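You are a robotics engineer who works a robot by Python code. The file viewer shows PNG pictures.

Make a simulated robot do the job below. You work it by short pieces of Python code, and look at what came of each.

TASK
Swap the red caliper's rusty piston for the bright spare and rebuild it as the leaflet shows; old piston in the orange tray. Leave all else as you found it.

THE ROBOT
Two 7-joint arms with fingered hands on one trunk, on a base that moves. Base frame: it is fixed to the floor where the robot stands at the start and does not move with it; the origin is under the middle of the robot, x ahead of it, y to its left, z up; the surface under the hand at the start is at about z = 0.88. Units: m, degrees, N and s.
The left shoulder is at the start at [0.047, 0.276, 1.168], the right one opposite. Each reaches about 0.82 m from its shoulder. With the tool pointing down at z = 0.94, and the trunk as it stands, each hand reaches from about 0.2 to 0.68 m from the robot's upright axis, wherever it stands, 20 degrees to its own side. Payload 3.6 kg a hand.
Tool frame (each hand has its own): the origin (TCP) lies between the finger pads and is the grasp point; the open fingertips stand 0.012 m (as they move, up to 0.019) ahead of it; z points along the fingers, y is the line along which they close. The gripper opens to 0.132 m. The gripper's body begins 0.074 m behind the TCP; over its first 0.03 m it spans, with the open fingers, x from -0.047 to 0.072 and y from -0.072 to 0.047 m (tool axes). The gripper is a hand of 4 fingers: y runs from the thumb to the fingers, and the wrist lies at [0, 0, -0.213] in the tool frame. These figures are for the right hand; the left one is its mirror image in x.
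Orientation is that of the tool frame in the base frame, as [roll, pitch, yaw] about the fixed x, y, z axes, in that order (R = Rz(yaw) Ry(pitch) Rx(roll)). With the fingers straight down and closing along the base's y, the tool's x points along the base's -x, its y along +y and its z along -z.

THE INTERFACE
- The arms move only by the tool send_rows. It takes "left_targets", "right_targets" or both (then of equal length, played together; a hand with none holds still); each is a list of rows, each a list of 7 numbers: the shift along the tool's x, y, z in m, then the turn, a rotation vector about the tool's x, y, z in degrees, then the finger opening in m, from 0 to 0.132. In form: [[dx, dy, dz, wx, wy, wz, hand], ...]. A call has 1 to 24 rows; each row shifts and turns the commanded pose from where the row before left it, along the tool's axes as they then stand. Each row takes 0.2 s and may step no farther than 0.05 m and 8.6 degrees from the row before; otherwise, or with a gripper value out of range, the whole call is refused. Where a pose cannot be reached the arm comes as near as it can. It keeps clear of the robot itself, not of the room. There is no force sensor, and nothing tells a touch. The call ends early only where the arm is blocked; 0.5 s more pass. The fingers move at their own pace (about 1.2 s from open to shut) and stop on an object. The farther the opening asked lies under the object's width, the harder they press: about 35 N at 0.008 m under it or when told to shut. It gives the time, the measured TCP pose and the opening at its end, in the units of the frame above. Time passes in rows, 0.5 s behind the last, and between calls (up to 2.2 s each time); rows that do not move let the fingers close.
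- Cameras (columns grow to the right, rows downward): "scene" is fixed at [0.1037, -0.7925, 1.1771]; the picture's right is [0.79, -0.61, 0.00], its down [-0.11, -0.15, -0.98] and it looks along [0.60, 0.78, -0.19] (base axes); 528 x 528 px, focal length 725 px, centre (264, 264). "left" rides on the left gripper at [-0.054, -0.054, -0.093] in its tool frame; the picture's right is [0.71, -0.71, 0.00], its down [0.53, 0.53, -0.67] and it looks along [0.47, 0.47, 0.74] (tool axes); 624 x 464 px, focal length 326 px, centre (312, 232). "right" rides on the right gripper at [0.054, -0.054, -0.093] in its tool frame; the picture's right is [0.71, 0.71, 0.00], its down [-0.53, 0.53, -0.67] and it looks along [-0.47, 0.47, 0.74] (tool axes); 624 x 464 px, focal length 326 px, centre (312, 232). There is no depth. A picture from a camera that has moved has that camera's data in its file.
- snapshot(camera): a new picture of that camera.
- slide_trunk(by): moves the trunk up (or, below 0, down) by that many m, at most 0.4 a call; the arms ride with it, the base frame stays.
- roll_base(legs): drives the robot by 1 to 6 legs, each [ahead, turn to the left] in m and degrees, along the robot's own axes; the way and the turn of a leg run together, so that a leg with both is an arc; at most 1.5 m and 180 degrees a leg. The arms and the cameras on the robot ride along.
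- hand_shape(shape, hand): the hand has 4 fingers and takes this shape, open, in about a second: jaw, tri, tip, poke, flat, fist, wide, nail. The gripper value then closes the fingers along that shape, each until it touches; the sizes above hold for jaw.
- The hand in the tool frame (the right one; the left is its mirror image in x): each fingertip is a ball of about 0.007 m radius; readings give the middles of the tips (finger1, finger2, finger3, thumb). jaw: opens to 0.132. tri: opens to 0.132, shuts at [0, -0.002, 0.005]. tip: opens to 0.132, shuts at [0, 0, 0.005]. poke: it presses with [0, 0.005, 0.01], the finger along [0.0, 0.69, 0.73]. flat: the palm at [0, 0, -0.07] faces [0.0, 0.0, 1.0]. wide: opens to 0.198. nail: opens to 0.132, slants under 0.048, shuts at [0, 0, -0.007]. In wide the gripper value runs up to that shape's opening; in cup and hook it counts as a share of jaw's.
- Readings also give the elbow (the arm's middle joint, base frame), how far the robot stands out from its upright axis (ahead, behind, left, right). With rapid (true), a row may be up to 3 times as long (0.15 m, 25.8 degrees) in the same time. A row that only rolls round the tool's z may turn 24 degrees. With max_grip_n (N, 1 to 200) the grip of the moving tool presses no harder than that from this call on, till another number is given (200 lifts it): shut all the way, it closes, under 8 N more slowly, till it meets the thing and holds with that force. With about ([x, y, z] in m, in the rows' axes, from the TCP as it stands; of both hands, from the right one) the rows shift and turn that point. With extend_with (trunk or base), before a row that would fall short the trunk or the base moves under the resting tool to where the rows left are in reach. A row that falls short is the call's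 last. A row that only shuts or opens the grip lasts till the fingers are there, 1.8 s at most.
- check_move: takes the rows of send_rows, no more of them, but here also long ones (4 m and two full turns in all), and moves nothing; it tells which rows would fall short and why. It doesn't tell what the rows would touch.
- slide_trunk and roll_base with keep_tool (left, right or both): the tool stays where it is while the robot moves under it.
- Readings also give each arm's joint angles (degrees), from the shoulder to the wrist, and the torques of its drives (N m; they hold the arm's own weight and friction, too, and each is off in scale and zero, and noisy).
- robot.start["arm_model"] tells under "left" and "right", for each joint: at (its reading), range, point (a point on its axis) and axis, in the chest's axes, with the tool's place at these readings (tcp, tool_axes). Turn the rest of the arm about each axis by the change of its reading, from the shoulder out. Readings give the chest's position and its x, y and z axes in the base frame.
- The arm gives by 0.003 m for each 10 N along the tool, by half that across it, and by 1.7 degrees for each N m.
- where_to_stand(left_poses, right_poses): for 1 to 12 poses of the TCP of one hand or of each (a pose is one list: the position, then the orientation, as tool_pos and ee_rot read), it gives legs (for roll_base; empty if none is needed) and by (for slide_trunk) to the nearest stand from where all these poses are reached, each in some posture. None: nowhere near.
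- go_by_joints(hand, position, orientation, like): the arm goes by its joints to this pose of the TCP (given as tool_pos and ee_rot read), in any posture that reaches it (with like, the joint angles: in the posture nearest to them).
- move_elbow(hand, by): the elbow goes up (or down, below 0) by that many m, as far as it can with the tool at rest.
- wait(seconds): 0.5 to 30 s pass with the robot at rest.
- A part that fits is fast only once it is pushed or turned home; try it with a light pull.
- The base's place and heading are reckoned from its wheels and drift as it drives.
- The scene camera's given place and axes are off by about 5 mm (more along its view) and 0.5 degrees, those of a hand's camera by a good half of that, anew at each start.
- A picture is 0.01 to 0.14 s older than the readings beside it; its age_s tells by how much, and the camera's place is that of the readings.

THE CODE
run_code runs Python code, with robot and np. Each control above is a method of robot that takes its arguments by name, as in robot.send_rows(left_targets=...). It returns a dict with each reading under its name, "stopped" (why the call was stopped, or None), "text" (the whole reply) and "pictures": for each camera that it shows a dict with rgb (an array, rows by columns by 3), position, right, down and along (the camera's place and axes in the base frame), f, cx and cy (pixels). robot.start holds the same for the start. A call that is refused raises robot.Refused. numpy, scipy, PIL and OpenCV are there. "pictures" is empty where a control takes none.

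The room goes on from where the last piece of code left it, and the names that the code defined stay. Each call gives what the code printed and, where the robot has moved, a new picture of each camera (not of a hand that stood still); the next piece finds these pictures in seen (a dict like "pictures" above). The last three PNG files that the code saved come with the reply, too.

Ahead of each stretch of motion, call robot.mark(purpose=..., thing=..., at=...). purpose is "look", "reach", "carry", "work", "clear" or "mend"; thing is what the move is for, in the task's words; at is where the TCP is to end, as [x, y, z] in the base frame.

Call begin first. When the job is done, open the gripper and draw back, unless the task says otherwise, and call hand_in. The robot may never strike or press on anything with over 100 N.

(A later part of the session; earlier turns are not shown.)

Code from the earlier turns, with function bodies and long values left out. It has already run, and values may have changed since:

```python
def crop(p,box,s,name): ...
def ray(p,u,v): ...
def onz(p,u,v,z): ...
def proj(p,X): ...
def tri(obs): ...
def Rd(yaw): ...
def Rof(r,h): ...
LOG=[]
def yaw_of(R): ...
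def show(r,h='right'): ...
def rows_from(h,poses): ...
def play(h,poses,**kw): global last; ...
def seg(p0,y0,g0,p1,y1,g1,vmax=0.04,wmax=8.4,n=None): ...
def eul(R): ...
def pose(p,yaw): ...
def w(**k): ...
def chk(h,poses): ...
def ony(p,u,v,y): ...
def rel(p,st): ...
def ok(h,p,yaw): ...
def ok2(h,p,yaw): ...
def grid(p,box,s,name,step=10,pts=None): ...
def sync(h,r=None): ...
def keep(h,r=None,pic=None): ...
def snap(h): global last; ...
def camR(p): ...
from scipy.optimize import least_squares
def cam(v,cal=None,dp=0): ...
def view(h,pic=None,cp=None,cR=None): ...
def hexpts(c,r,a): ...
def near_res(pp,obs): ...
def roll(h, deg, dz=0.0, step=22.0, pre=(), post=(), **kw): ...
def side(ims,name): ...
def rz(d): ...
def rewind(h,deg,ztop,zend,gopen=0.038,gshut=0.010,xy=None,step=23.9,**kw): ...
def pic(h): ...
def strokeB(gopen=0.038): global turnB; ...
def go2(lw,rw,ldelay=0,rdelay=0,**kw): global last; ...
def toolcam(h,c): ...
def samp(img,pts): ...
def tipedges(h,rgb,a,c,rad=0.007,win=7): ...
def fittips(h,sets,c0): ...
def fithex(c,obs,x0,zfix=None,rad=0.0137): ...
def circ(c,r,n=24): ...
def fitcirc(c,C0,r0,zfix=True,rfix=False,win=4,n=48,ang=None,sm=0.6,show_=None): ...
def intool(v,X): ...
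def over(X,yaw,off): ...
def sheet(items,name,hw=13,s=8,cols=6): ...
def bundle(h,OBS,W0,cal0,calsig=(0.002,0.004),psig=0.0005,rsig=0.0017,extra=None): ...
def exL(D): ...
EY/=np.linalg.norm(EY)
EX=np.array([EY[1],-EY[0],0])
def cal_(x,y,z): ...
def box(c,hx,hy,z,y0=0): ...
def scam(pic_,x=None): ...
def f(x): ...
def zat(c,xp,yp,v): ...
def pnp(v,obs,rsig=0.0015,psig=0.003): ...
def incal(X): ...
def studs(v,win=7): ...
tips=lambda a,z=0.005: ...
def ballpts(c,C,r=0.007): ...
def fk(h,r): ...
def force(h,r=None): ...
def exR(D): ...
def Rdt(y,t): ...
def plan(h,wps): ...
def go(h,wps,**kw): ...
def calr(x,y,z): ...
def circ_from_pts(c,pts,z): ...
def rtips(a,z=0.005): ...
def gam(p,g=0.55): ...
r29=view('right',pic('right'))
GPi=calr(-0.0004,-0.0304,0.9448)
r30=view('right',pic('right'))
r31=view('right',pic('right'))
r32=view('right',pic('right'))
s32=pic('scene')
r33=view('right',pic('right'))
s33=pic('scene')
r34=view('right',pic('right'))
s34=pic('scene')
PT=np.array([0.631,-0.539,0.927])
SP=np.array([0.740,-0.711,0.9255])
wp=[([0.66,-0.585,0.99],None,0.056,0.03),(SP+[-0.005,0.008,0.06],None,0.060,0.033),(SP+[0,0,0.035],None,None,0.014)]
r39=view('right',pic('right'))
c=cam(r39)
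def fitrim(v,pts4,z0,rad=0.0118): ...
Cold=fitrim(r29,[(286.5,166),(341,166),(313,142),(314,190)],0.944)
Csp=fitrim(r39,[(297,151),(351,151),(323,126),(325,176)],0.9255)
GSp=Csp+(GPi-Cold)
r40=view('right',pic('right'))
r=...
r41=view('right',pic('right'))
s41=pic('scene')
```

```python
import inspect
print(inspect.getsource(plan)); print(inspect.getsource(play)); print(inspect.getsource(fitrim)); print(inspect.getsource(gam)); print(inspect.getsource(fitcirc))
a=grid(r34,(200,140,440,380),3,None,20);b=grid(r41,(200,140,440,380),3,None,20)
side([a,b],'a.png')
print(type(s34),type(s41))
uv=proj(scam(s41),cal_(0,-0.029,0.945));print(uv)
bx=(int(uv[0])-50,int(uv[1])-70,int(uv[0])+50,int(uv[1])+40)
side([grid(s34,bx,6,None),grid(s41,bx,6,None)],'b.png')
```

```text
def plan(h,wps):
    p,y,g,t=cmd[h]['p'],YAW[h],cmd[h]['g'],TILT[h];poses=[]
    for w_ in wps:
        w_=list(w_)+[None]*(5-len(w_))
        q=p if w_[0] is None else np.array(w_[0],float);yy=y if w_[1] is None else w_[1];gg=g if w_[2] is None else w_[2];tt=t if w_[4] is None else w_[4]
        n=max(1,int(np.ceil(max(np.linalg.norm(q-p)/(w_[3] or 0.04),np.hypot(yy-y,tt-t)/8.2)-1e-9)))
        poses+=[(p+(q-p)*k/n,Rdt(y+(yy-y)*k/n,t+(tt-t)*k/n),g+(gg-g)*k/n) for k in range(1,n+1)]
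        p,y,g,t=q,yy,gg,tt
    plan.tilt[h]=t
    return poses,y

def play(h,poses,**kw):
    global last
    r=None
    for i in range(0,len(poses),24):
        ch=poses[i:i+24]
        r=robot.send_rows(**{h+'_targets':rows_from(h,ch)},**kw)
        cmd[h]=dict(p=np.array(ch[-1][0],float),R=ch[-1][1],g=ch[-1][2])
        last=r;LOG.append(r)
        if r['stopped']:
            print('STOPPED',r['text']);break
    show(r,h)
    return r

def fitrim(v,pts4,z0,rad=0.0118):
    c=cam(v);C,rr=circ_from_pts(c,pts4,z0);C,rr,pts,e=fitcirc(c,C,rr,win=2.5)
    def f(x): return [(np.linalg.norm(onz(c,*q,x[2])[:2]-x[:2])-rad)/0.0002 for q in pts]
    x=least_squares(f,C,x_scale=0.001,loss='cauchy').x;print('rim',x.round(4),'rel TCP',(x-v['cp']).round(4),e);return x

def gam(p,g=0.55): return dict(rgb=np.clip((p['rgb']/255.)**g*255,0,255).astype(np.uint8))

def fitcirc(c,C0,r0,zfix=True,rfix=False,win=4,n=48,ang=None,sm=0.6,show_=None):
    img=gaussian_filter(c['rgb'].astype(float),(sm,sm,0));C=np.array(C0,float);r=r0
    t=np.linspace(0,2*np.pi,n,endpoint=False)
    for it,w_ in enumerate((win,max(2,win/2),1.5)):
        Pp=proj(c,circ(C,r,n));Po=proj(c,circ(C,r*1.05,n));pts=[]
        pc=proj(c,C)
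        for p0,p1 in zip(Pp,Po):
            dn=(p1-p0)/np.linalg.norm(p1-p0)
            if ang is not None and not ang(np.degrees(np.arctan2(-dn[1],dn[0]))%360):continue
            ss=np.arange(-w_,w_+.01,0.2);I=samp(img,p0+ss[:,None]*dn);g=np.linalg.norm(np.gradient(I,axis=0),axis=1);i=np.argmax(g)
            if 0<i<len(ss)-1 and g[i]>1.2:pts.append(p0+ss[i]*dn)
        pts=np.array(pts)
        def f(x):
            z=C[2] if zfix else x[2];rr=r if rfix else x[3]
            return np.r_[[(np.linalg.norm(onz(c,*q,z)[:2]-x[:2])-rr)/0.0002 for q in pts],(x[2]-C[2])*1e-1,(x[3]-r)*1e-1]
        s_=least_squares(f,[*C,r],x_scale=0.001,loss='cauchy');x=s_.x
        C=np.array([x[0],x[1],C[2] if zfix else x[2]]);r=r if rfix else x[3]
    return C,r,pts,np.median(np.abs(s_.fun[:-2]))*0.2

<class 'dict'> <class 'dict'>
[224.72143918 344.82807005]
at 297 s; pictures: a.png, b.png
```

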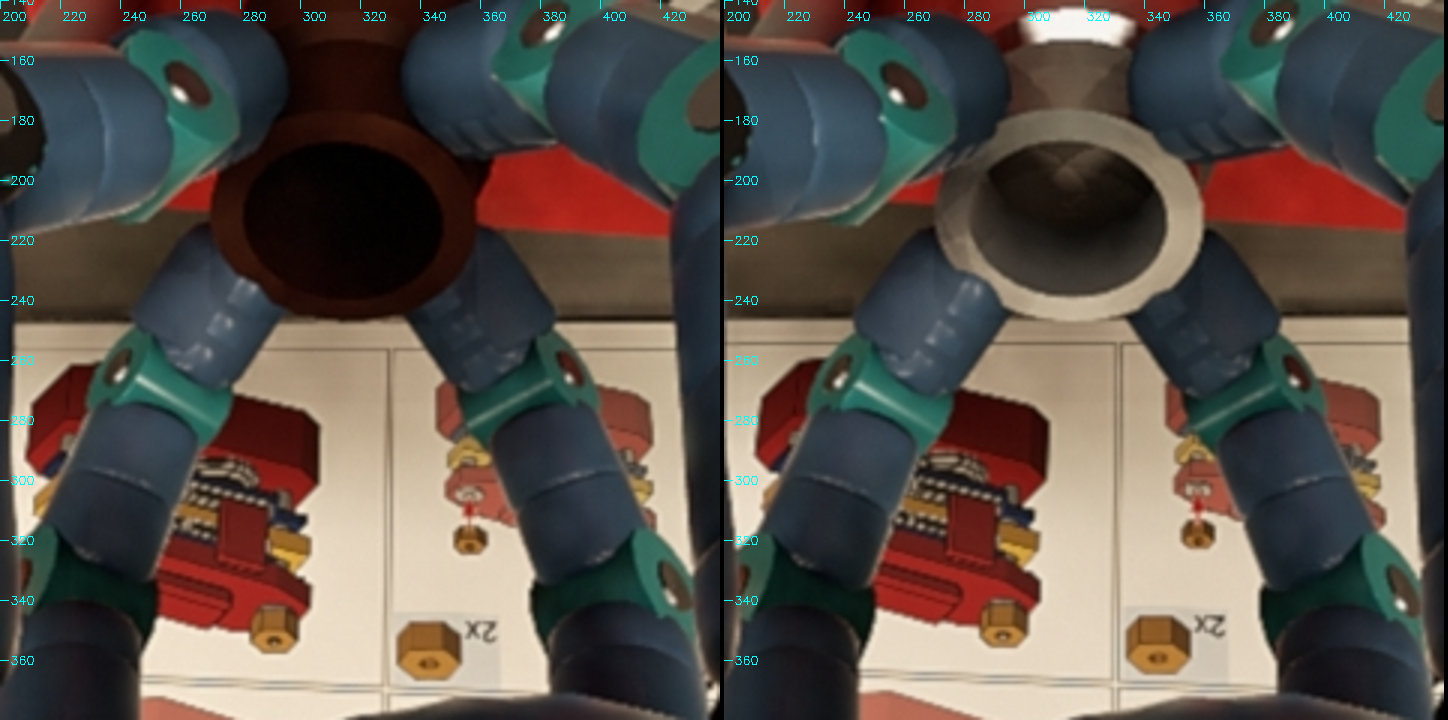

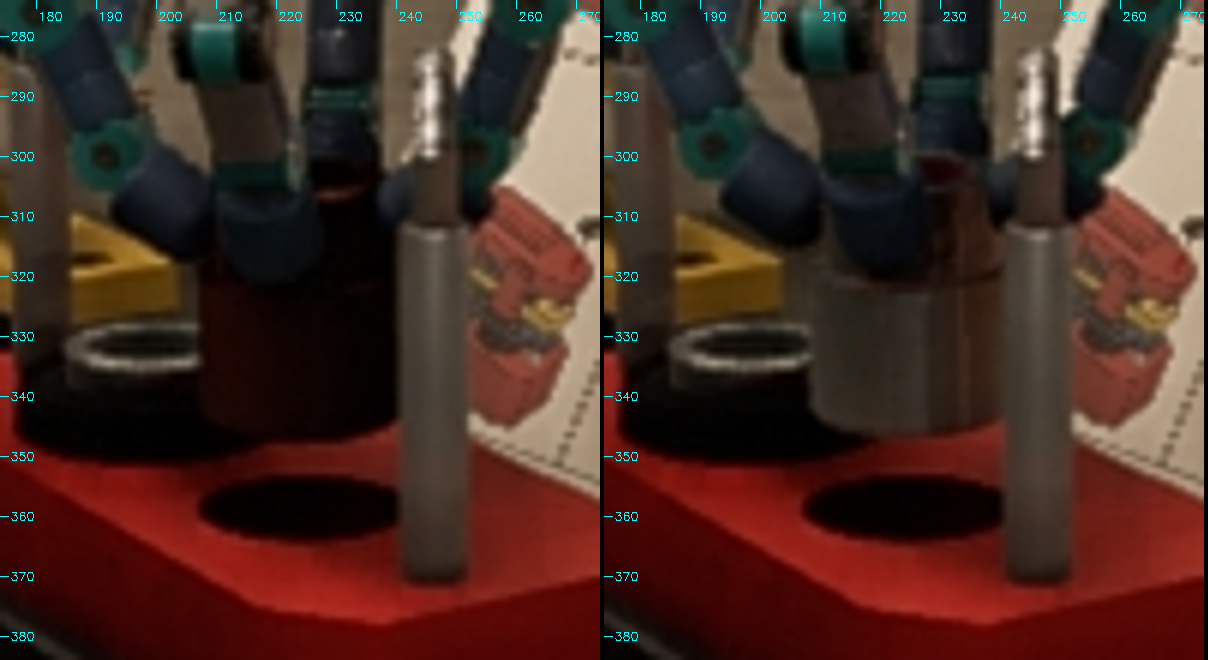

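```python
OFFP=0.0014*EY-0.0008*EX
robot.mark(purpose='carry',thing='bright spare piston',at=list(GPi+OFFP))
r=go('right',[(GPi+OFFP+[0,0,0.029],None,None,0.008)])
force('right')
r42=view('right',pic('right'));s42=pic('scene')
a=grid(r33,(220,100,420,300),3.5,None,20);b=grid(r42,(220,100,420,300),3.5,None,20)
side([a,b],'a.png')
side([grid(s33,bx,6,None),grid(s42,bx,6,None)],'b.png')
```

```text
t 298.3 stop None | pos [ 0.5335 -0.1681  0.975 ] yaw -47.4 err mm [-0.3 -0.5  2.1] rot [-0.01 -0.15  0.51] gap 0.032
   q [93.6, 8.1, -90.4, 65.9, 97.5, -78.6, 42.3] tau [16.84, 5.03, 5.5, -1.2, -0.03, -0.03, -0.08]
lateral force on hand x',y': -0.1 0.1 N tau1 16.84 (arm 0.40)
picture pose - cmd: mm [ 0.4 -0.4  0.8] deg [ 0.11 -0.26  0.43]
at 298 s; pictures: scene, right, a.png, b.png
```

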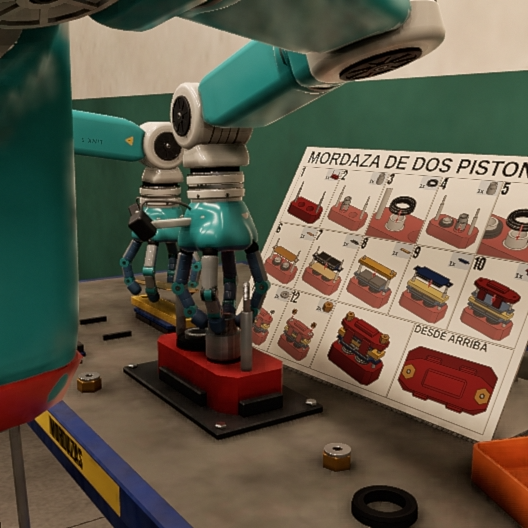

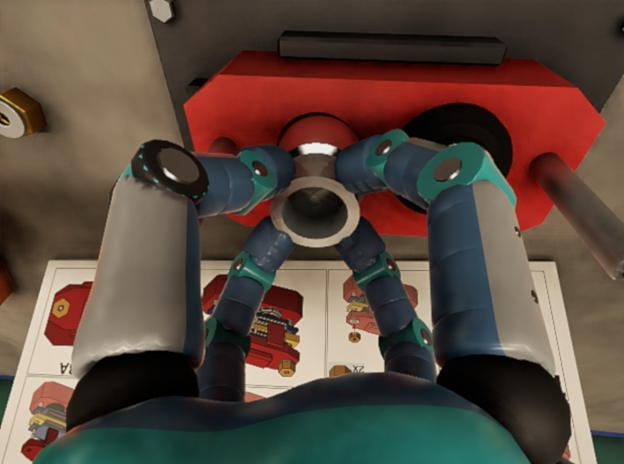

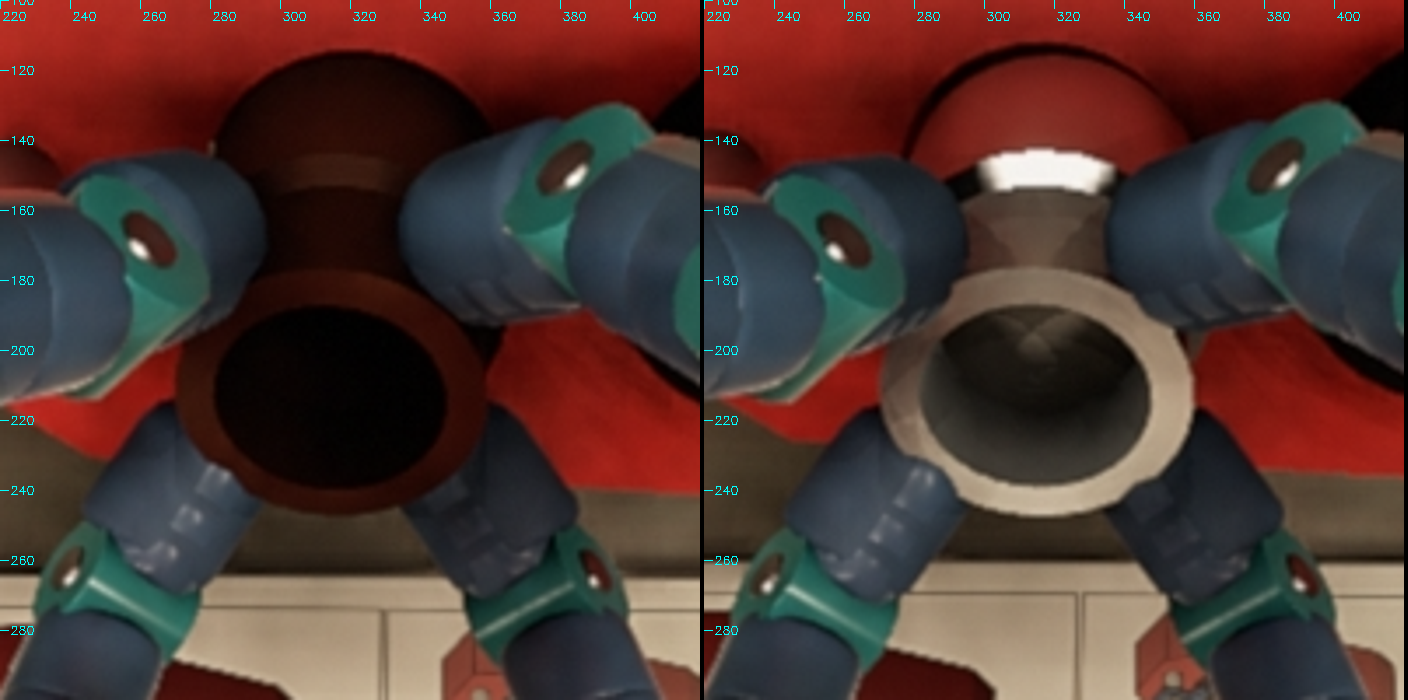

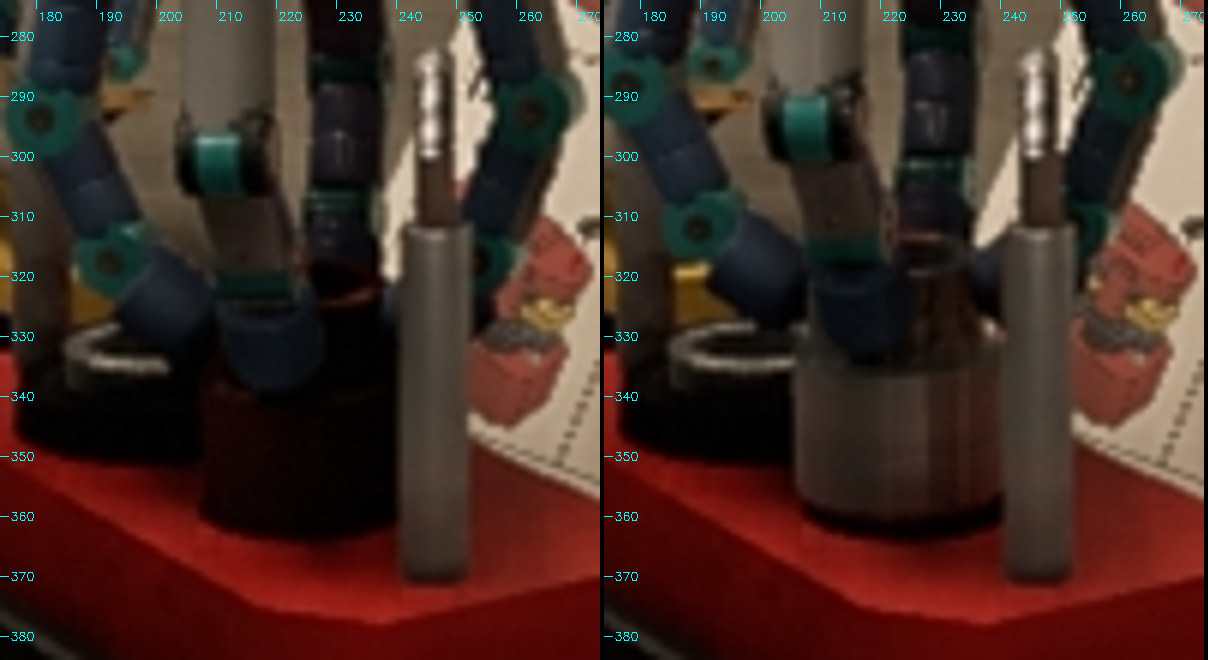

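```python
a=grid(gam(r33),(270,100,375,200),7,None,10);b=grid(gam(r42),(270,100,375,200),7,None,10)
side([a,b],'a.png')
bx2=(198,330,250,375)
side([grid(gam(s33),bx2,12,None),grid(gam(s42),bx2,12,None)],'b.png')
```

```text
at 298 s; pictures: a.png, b.png
```

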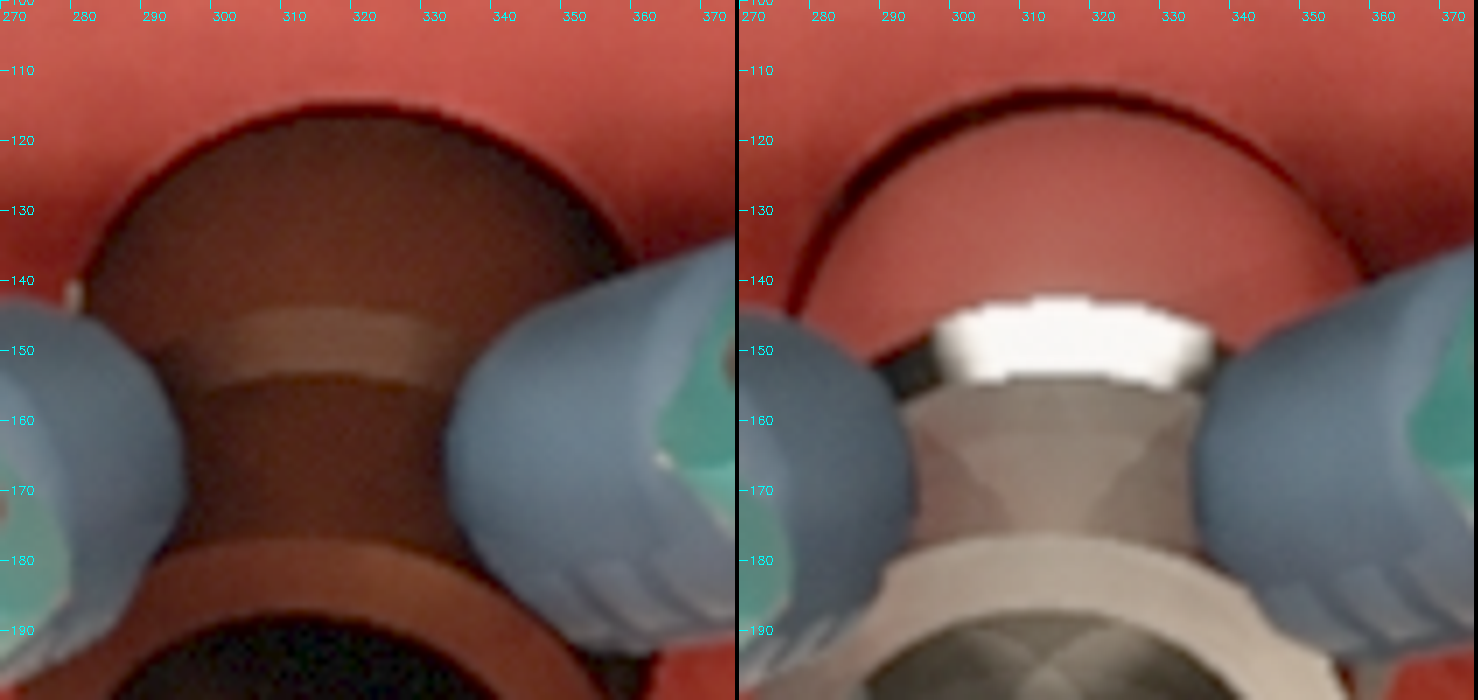

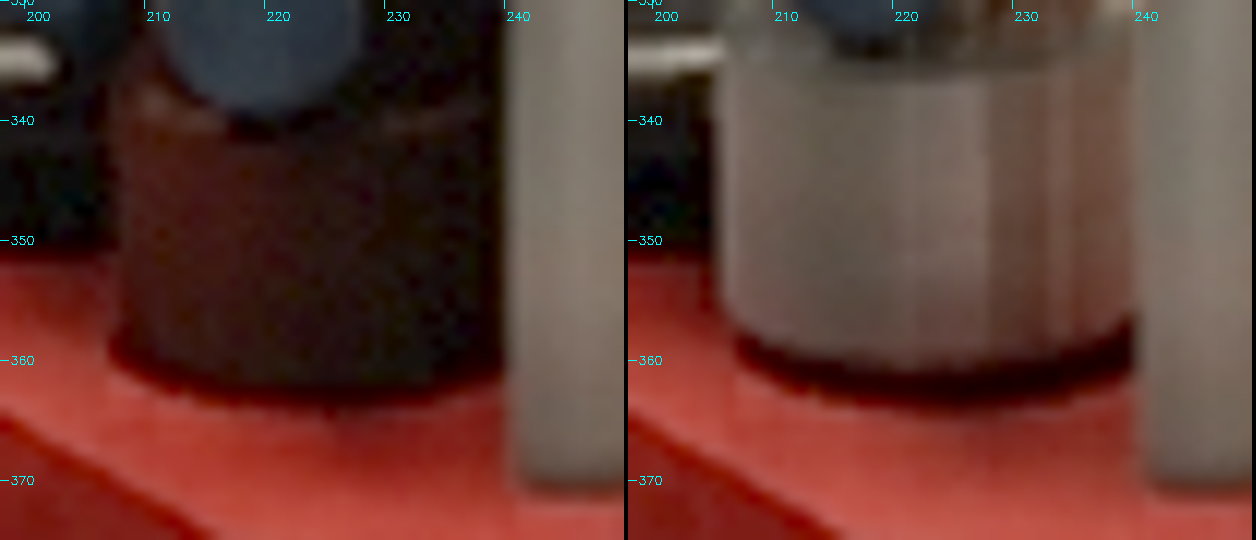

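```python
OFFP=0.0006*EY+0.0001*EX
robot.mark(purpose='carry',thing='bright spare piston',at=list(GPi+OFFP))
r=go('right',[(GPi+OFFP+[0,0,0.028],None,None,0.002),(GPi+OFFP+[0,0,0.021],None,None,0.002)])
force('right')
r43=view('right',pic('right'));s43=pic('scene')
a=grid(gam(r42),(270,100,375,200),7,None,10);b=grid(gam(r43),(270,100,375,200),7,None,10)
side([a,b],'a.png')
side([grid(gam(s42),bx2,12,None),grid(gam(s43),bx2,12,None)],'b.png')
```

```text
t 299.8 stop None | pos [ 0.5341 -0.1694  0.966 ] yaw -47.5 err mm [-0.5 -1.   1.1] rot [ 0.13 -0.15  0.41] gap 0.0322
   q [92.8, 7.9, -90.8, 65.4, 96.9, -78.1, 42.1] tau [17.28, 5.13, 5.66, -0.74, -0.13, -0.14, 0.03]
lateral force on hand x',y': -0.6 0.7 N tau1 17.28 (arm 0.40)
picture pose - cmd: mm [ 1.1 -1.2  0.4] deg [ 0.01 -0.2   0.42]
at 300 s; pictures: scene, right, a.png, b.png
```

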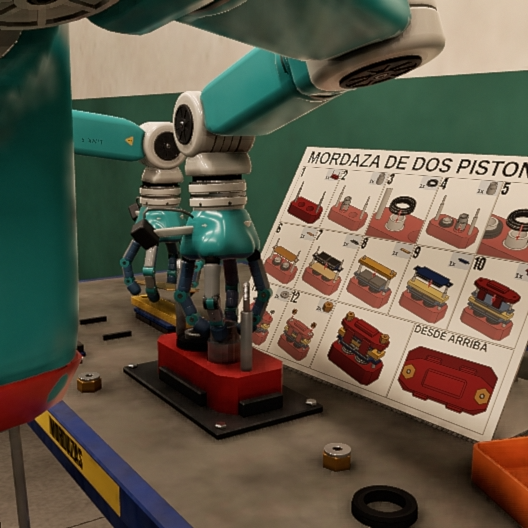

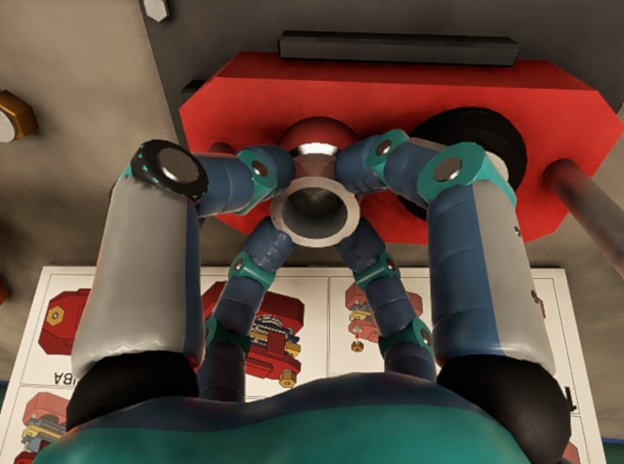

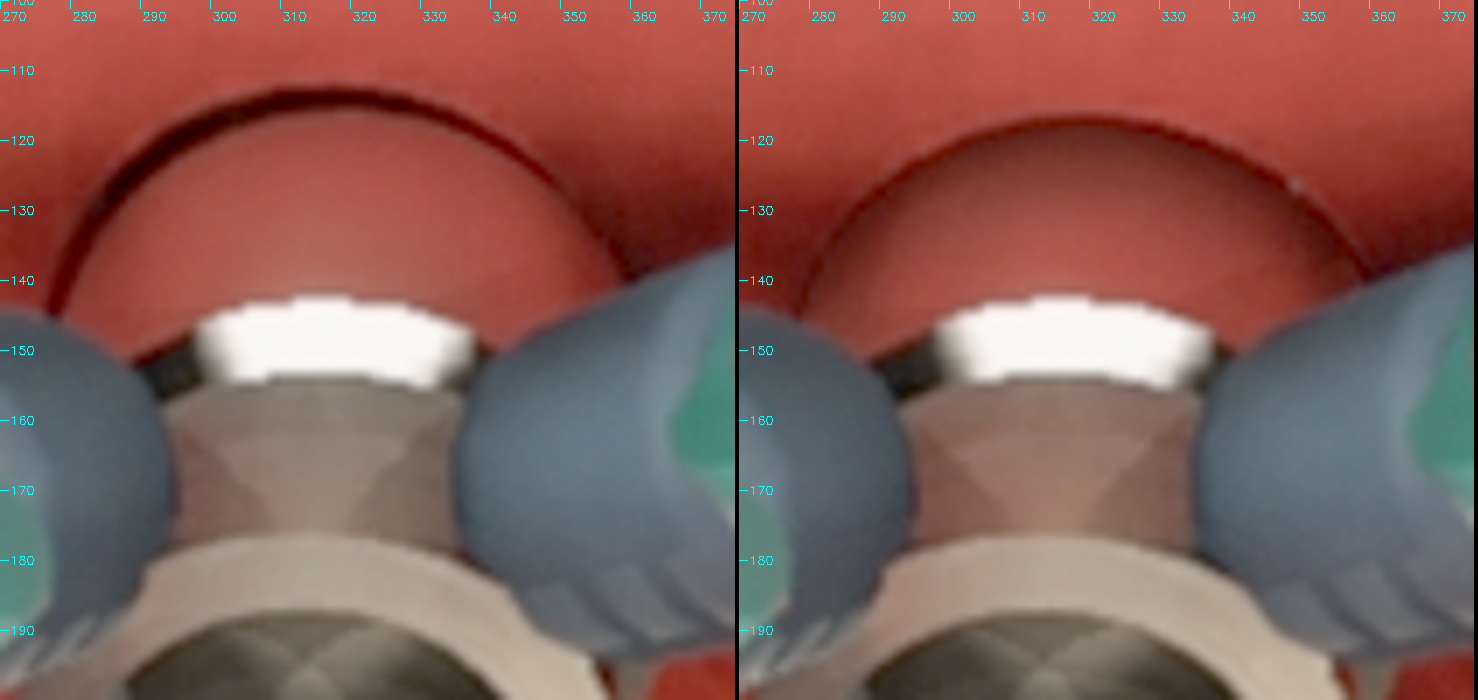

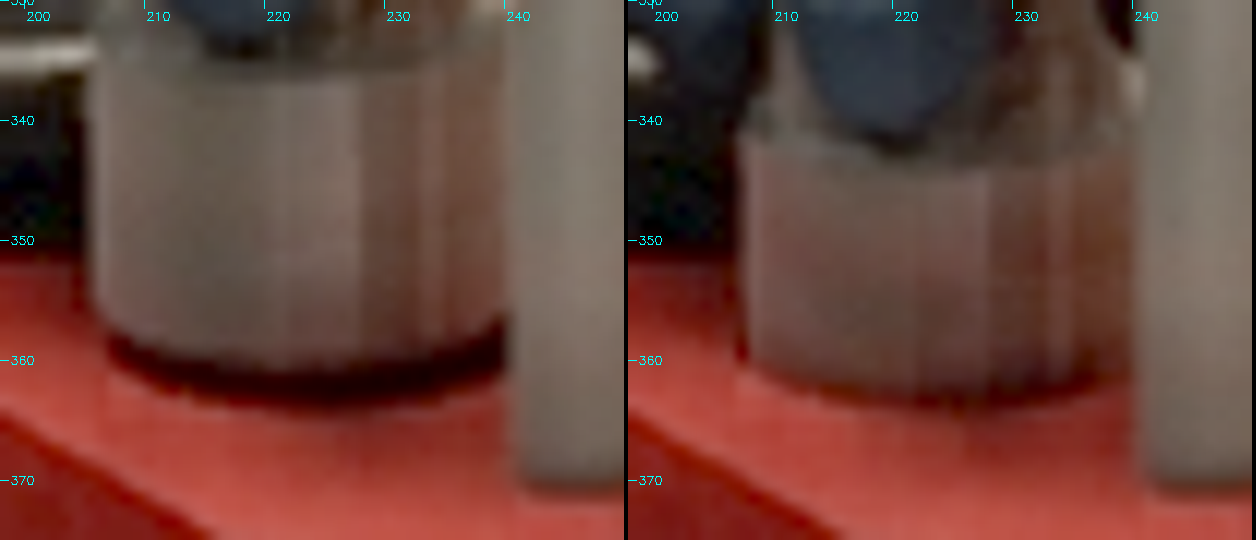

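```python
robot.mark(purpose='work',thing='bright spare piston',at=list(GPi+OFFP))
r=go('right',[(GPi+OFFP+[0,0,0.001],None,None,0.003)])
force('right')
r44=view('right',pic('right'));s44=pic('scene')
a=grid(gam(r31),(220,100,420,300),3.5,None,20);b=grid(gam(r44),(220,100,420,300),3.5,None,20)
side([a,b],'a.png')
print(r31['cp']-GPi, r31['cR'][2], r32['cp']-GPi)
bx3=(175,300,265,385)
side([grid(gam(s32),bx3,7,None),grid(gam(s44),bx3,7,None)],'b.png')
```

```text
t 301.7 stop None | pos [ 0.5345 -0.1675  0.9467] yaw -47.5 err mm [-0.1  0.9  1.8] rot [-0.08 -0.07  0.4 ] gap 0.032
   q [90.9, 6.6, -91.7, 63.8, 95.5, -76.8, 41.7] tau [16.87, 4.02, 5.17, -0.48, -0.08, 0.05, 0.01]
lateral force on hand x',y': -0.4 -0.2 N tau1 16.87 (arm 0.41)
picture pose - cmd: mm [0.6 0.  0.9] deg [ 0.02 -0.18  0.53]
[0. 0. 0.] [-0.05914051 -0.05919782 -0.99649286] [0.    0.    0.008]
at 302 s; pictures: scene, right, a.png, b.png
```

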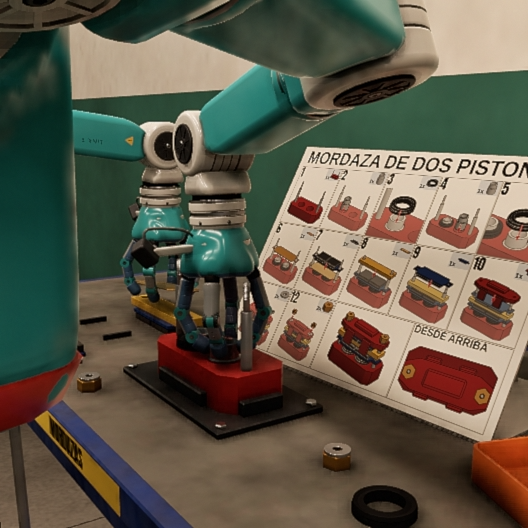

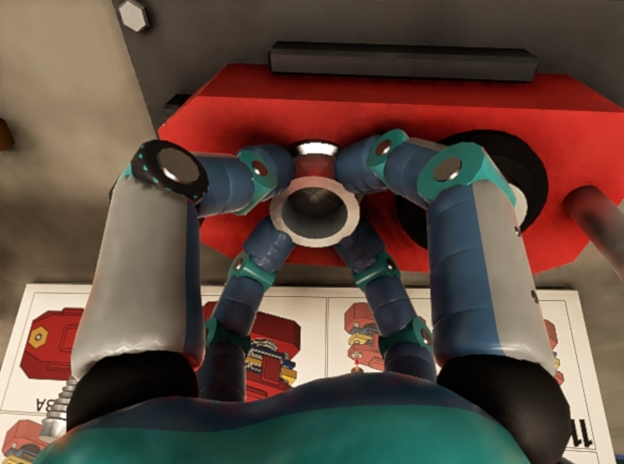

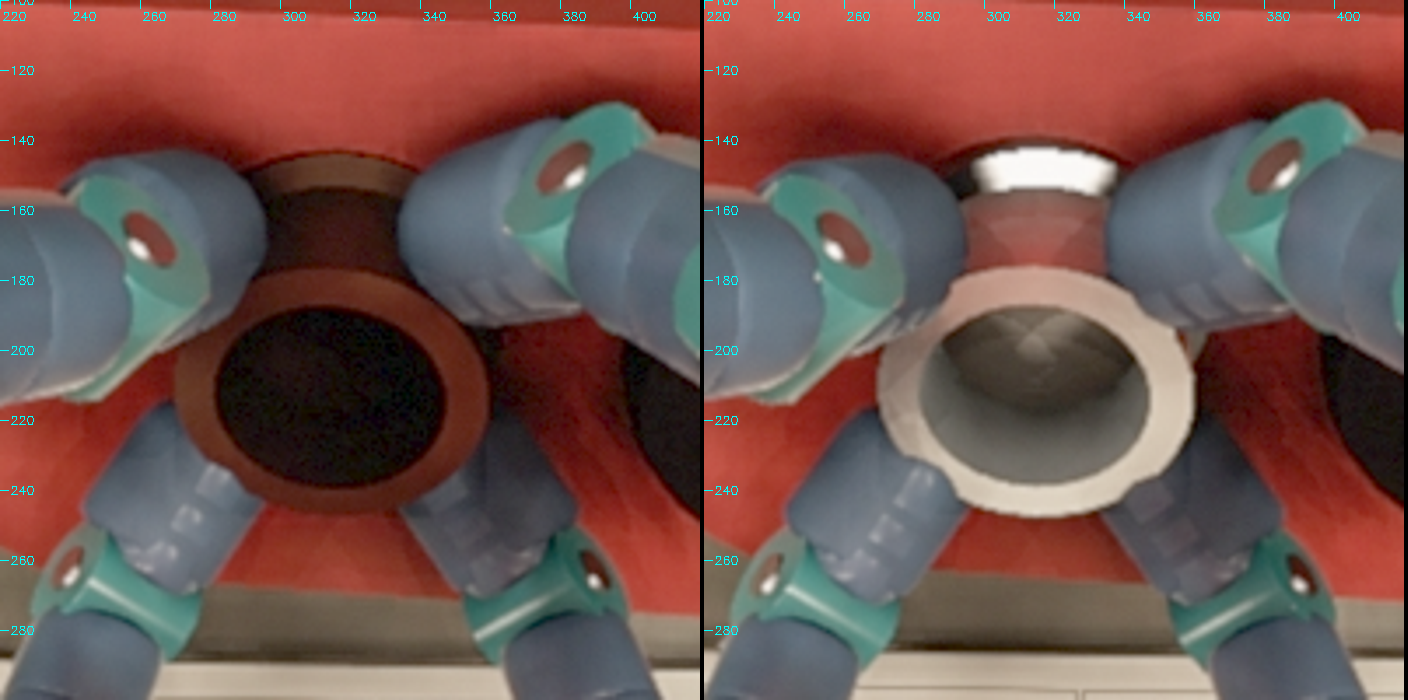

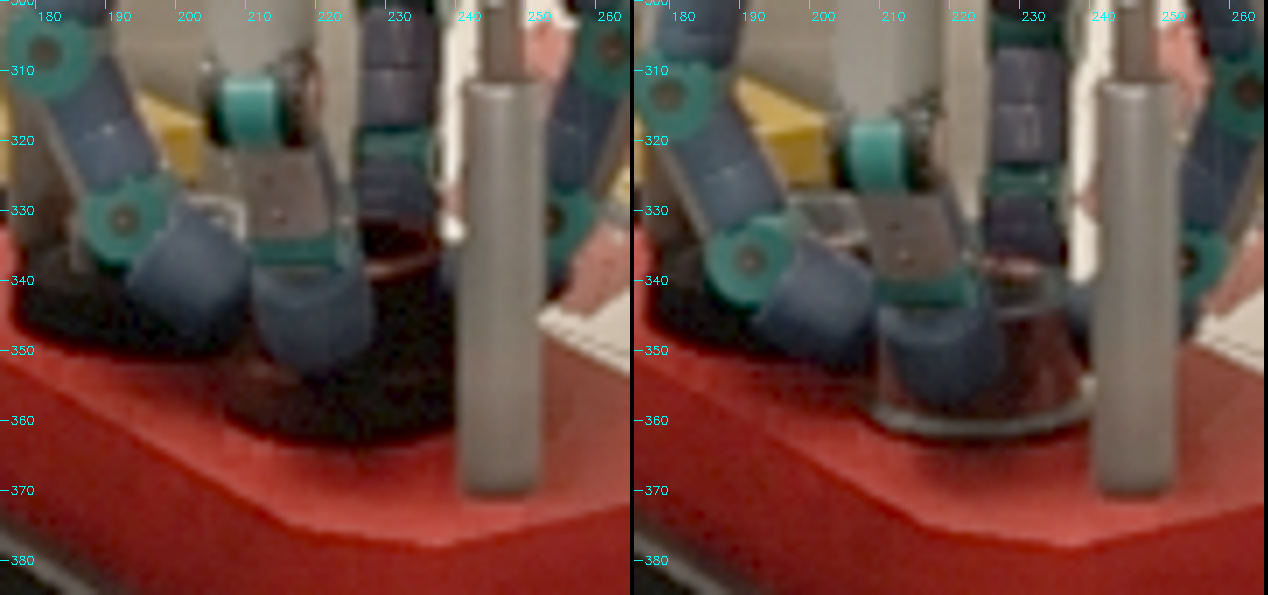

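```python
robot.mark(purpose='work',thing='bright spare piston',at=list(GPi+OFFP))
r=go('right',[(GPi+OFFP+[0,0,-0.004],None,None,0.002)])
force('right')
r45=view('right',pic('right'));s45=pic('scene')
a=grid(gam(r31),(220,100,420,300),3.5,None,20);b=grid(gam(r45),(220,100,420,300),3.5,None,20)
side([a,b],'a.png')
side([grid(gam(s44),bx3,7,None),grid(gam(s45),bx3,7,None)],'b.png')
# old pull log
for L_ in LOG[-16:]:
    print(round(L_['time'],1) if 'time' in L_ else None, np.round(L_['right_tool_pos'],4) if 'right_tool_pos' in L_ else None, np.round(L_['right_joint torques'],2))
```

```text
t 302.8 stop None | pos [ 0.5348 -0.1685  0.9428] yaw -47.5 err mm [ 0.2 -0.1  2.9] rot [ 0.13 -0.15  0.41] gap 0.0323
   q [90.5, 6.4, -91.8, 63.5, 95.2, -76.6, 41.6] tau [15.06, 3.43, 4.77, -0.08, 0.0, 0.32, -0.01]
lateral force on hand x',y': -0.1 -1.5 N tau1 15.06 (arm 0.41)
picture pose - cmd: mm [ 0.8 -0.7  3.2] deg [ 0.13 -0.22  0.37]
None [ 0.5351 -0.1704  0.9527] [18.09  5.04  5.68 -0.6  -0.18 -0.15  0.04]
None [ 0.5345 -0.17    0.9691] [17.08  5.01  5.42 -0.74 -0.2  -0.06 -0.05]
None [ 0.5343 -0.1683  0.9882] [17.61  5.32  6.18 -1.19  0.06 -0.14 -0.03]
None [ 0.6329 -0.5397  0.936 ] [ 1.539e+01  5.170e+00  5.960e+00 -8.400e-01 -1.800e-01 -1.000e-02
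 -5.000e-02]
None [ 0.6322 -0.5397  0.9275] [16.07  4.68  6.06 -0.12 -0.09 -0.07  0.  ]
None [ 0.6317 -0.5397  0.926 ] [14.7   4.35  5.36 -0.2   0.11  0.02 -0.02]
None [ 0.6328 -0.5389  0.9671] [14.64  3.94  5.32 -0.57 -0.06 -0.06 -0.05]
None [ 0.7432 -0.7112  0.9622] [15.7   6.09  3.98 -0.96 -0.16  0.05  0.03]
None [ 0.7397 -0.7085  0.9259] [16.02  6.75  3.75 -1.31 -0.14  0.07  0.  ]
None [ 0.7394 -0.7073  0.9249] [16.78  7.78  4.29 -1.54 -0.21  0.1   0.07]
None [ 0.5354 -0.1693  1.0538] [17.22  5.13  5.59 -1.36 -0.02 -0.05 -0.07]
None [ 0.5363 -0.17    0.9884] [ 1.721e+01  4.240e+00  5.830e+00 -1.050e+00 -9.000e-02 -4.000e-02
 -1.000e-02]
None [ 0.5335 -0.1681  0.975 ] [16.84  5.03  5.5  -1.2  -0.03 -0.03 -0.08]
None [ 0.5341 -0.1694  0.966 ] [17.28  5.13  5.66 -0.74 -0.13 -0.14  0.03]
None [ 0.5345 -0.1675  0.9467] [ 1.687e+01  4.020e+00  5.170e+00 -4.800e-01 -8.000e-02  5.000e-02
  1.000e-02]
None [ 0.5348 -0.1685  0.9428] [ 1.506e+01  3.430e+00  4.770e+00 -8.000e-02  0.000e+00  3.200e-01
 -1.000e-02]
at 303 s; pictures: scene, right, a.png, b.png
```

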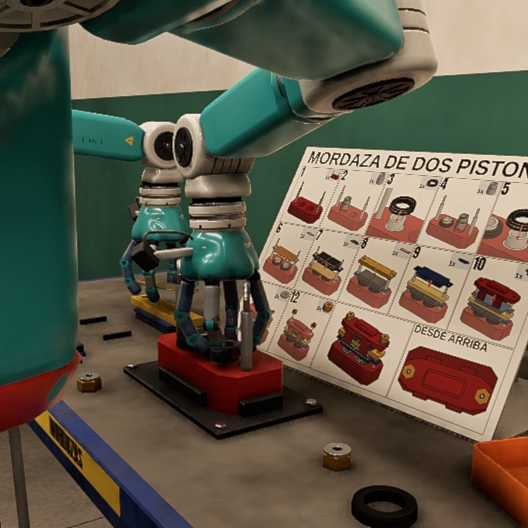

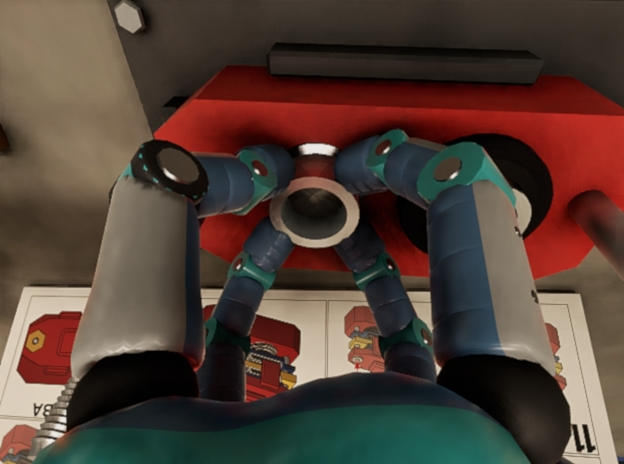

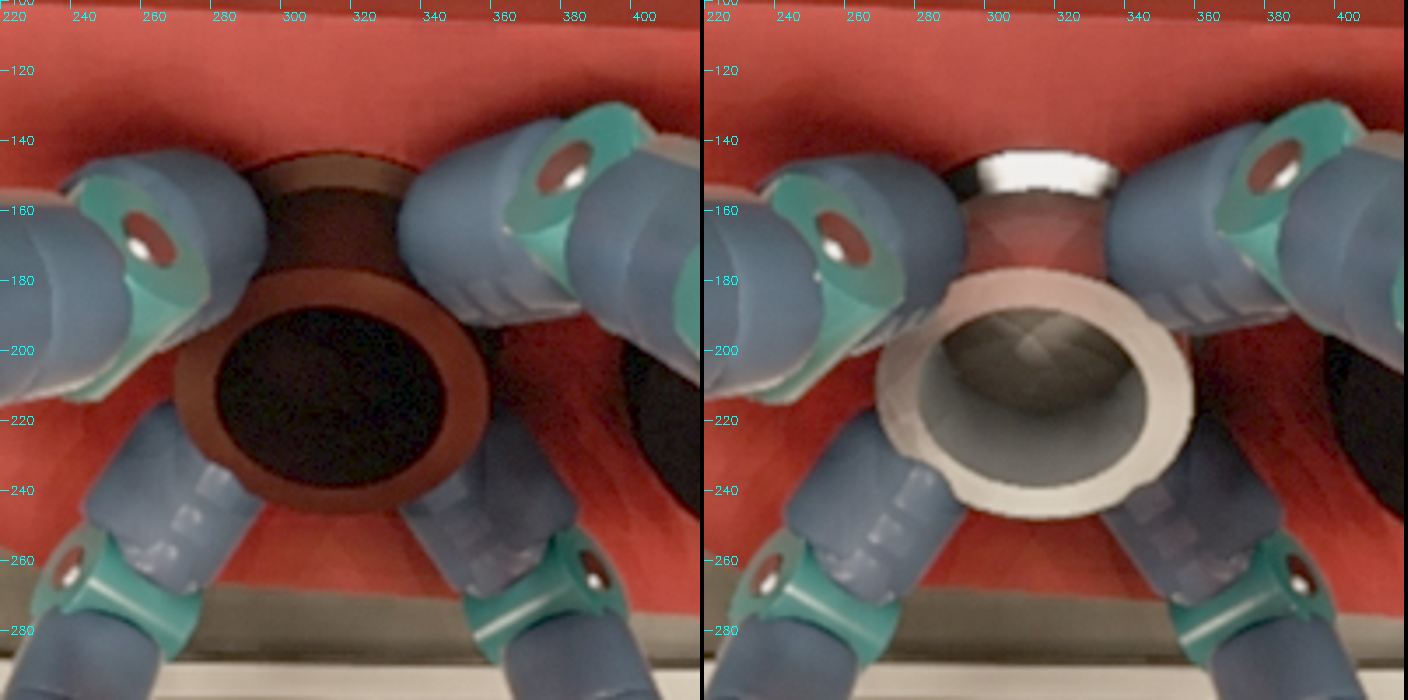

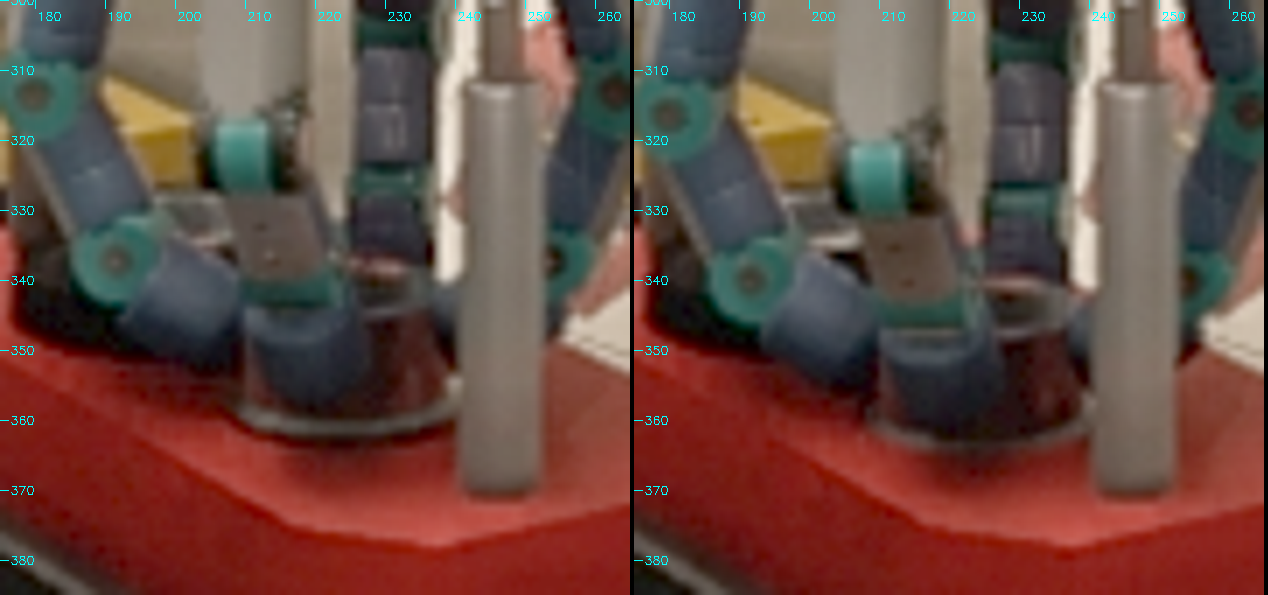

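```python
robot.mark(purpose='work',thing='bright spare piston',at=list(GPi+OFFP))
r=go('right',[(GPi+OFFP+[0,0,-0.0065],None,None,0.002)])
force('right')
r46=view('right',pic('right'));s46=pic('scene')
r=go('right',[(GPi+OFFP+[0,0,0.0005],None,None,0.003)])
force('right')
r47=view('right',pic('right'));s47=pic('scene')
a=grid(gam(r46),(220,100,420,300),3.5,None,20);b=grid(gam(r47),(220,100,420,300),3.5,None,20)
side([a,b],'a.png')
side([grid(gam(s46),bx3,7,None),grid(gam(s47),bx3,7,None)],'b.png')
```

```text
t 303.7 stop None | pos [ 0.5349 -0.1684  0.9423] yaw -47.5 err mm [0.3 0.  4.9] rot [ 0.13 -0.15  0.41] gap 0.0324
   q [90.4, 6.2, -91.8, 63.2, 95.2, -76.6, 41.4] tau [13.57, 2.89, 3.66, -0.22, -0.21, 0.84, 0.02]
lateral force on hand x',y': -1.2 -3.9 N tau1 13.57 (arm 0.41)
picture pose - cmd: mm [ 1.8 -0.5  4.5] deg [ 0.12 -0.21  0.36]
t 304.8 stop None | pos [ 0.5351 -0.1689  0.944 ] yaw -47.4 err mm [ 0.5 -0.5 -0.4] rot [0.07 0.06 0.5 ] gap 0.0322
   q [90.6, 6.3, -91.6, 63.3, 95.3, -77.0, 41.4] tau [18.54, 4.69, 6.13, -1.36, -0.34, 0.19, -0.07]
lateral force on hand x',y': -1.7 -0.8 N tau1 18.54 (arm 0.41)
picture pose - cmd: mm [ 0.6 -0.9  0.1] deg [-0.02 -0.12  0.44]
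at 305 s; pictures: scene, a.png, b.png
```

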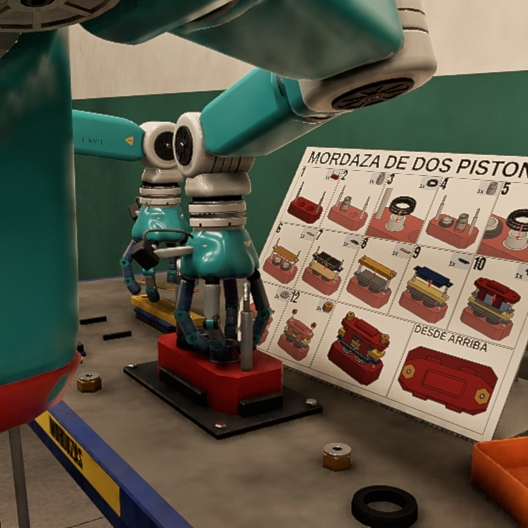

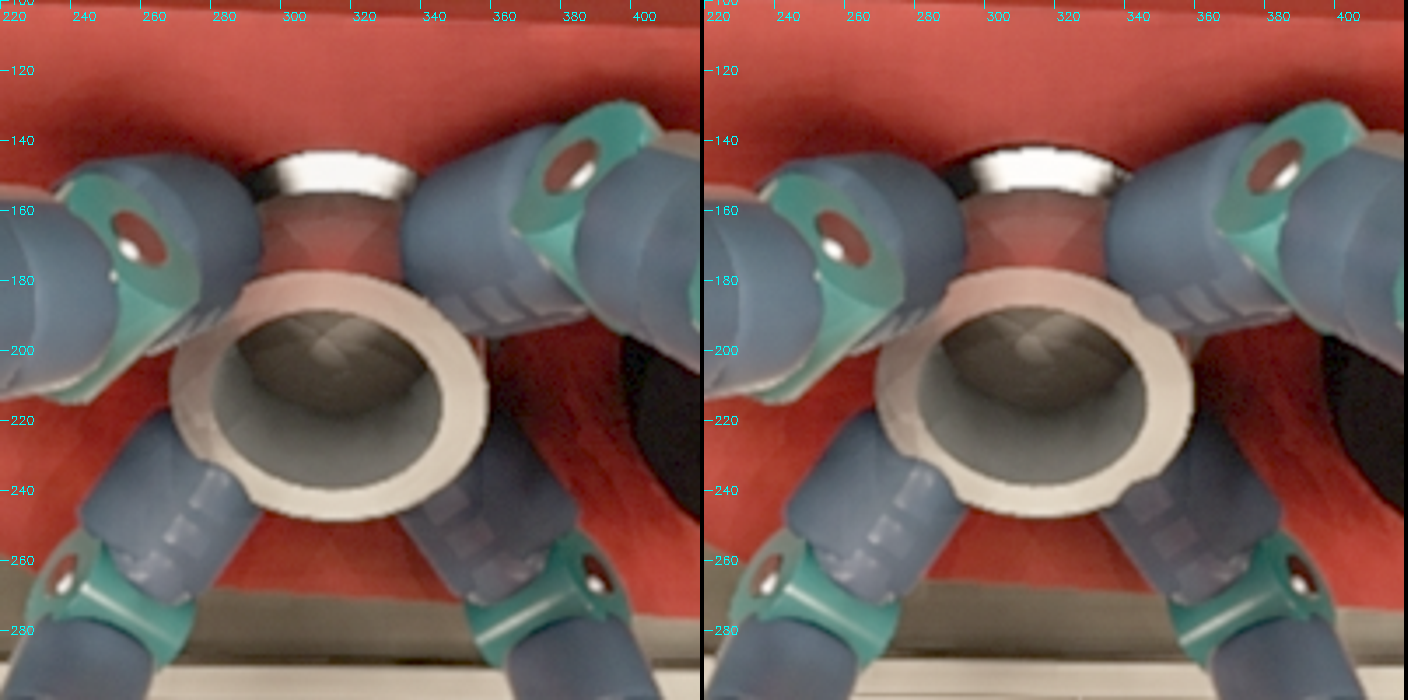

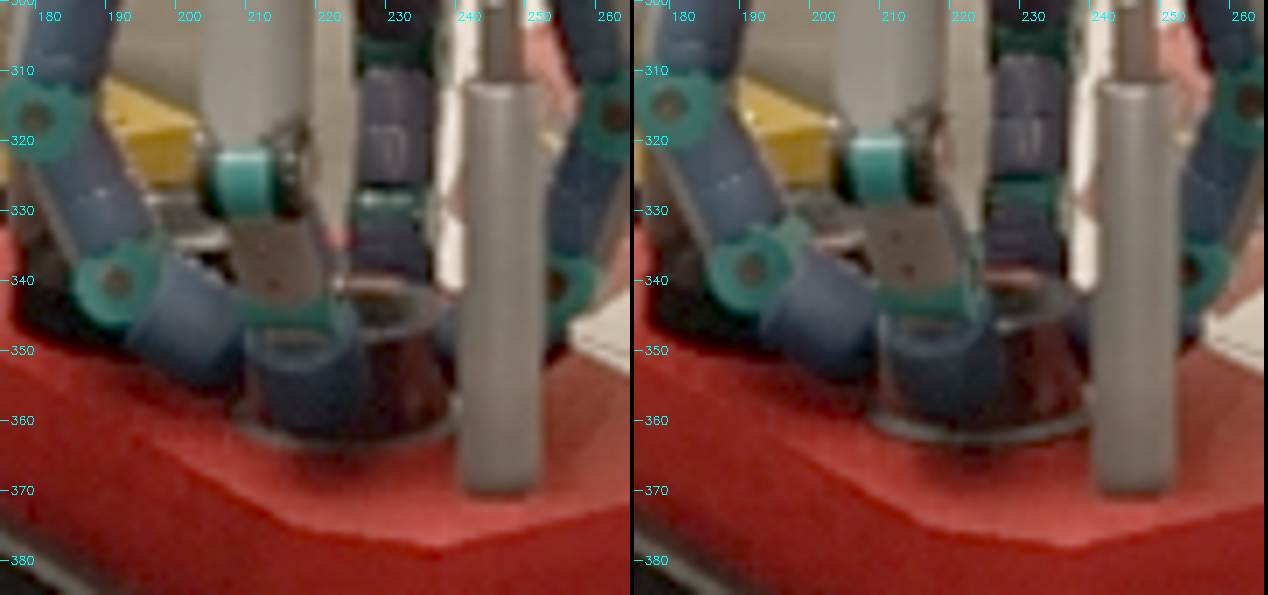

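```python
r=go('right',[(GPi+OFFP+[0,0,0.0025],None,None,0.002)])
force('right')
r48=view('right',pic('right'));s48=pic('scene')
a=grid(gam(r47),(220,100,420,300),3.5,None,20);b=grid(gam(r48),(220,100,420,300),3.5,None,20)
side([a,b],'a.png')
side([grid(gam(s47),bx3,7,None),grid(gam(s48),bx3,7,None)],'b.png')
```

```text
t 305.5 stop None | pos [ 0.5363 -0.1686  0.9466] yaw -47.6 err mm [ 1.7 -0.2  0.2] rot [-0.16 -0.14  0.3 ] gap 0.0322
   q [90.8, 6.4, -91.4, 63.5, 95.4, -77.2, 41.5] tau [18.86, 4.55, 6.37, -1.14, -0.37, 0.39, 0.01]
lateral force on hand x',y': -1.9 -1.7 N tau1 18.86 (arm 0.40)
picture pose - cmd: mm [-0.3 -0.1  0.9] deg [-0.01 -0.1   0.44]
at 305 s; pictures: scene, a.png, b.png
```

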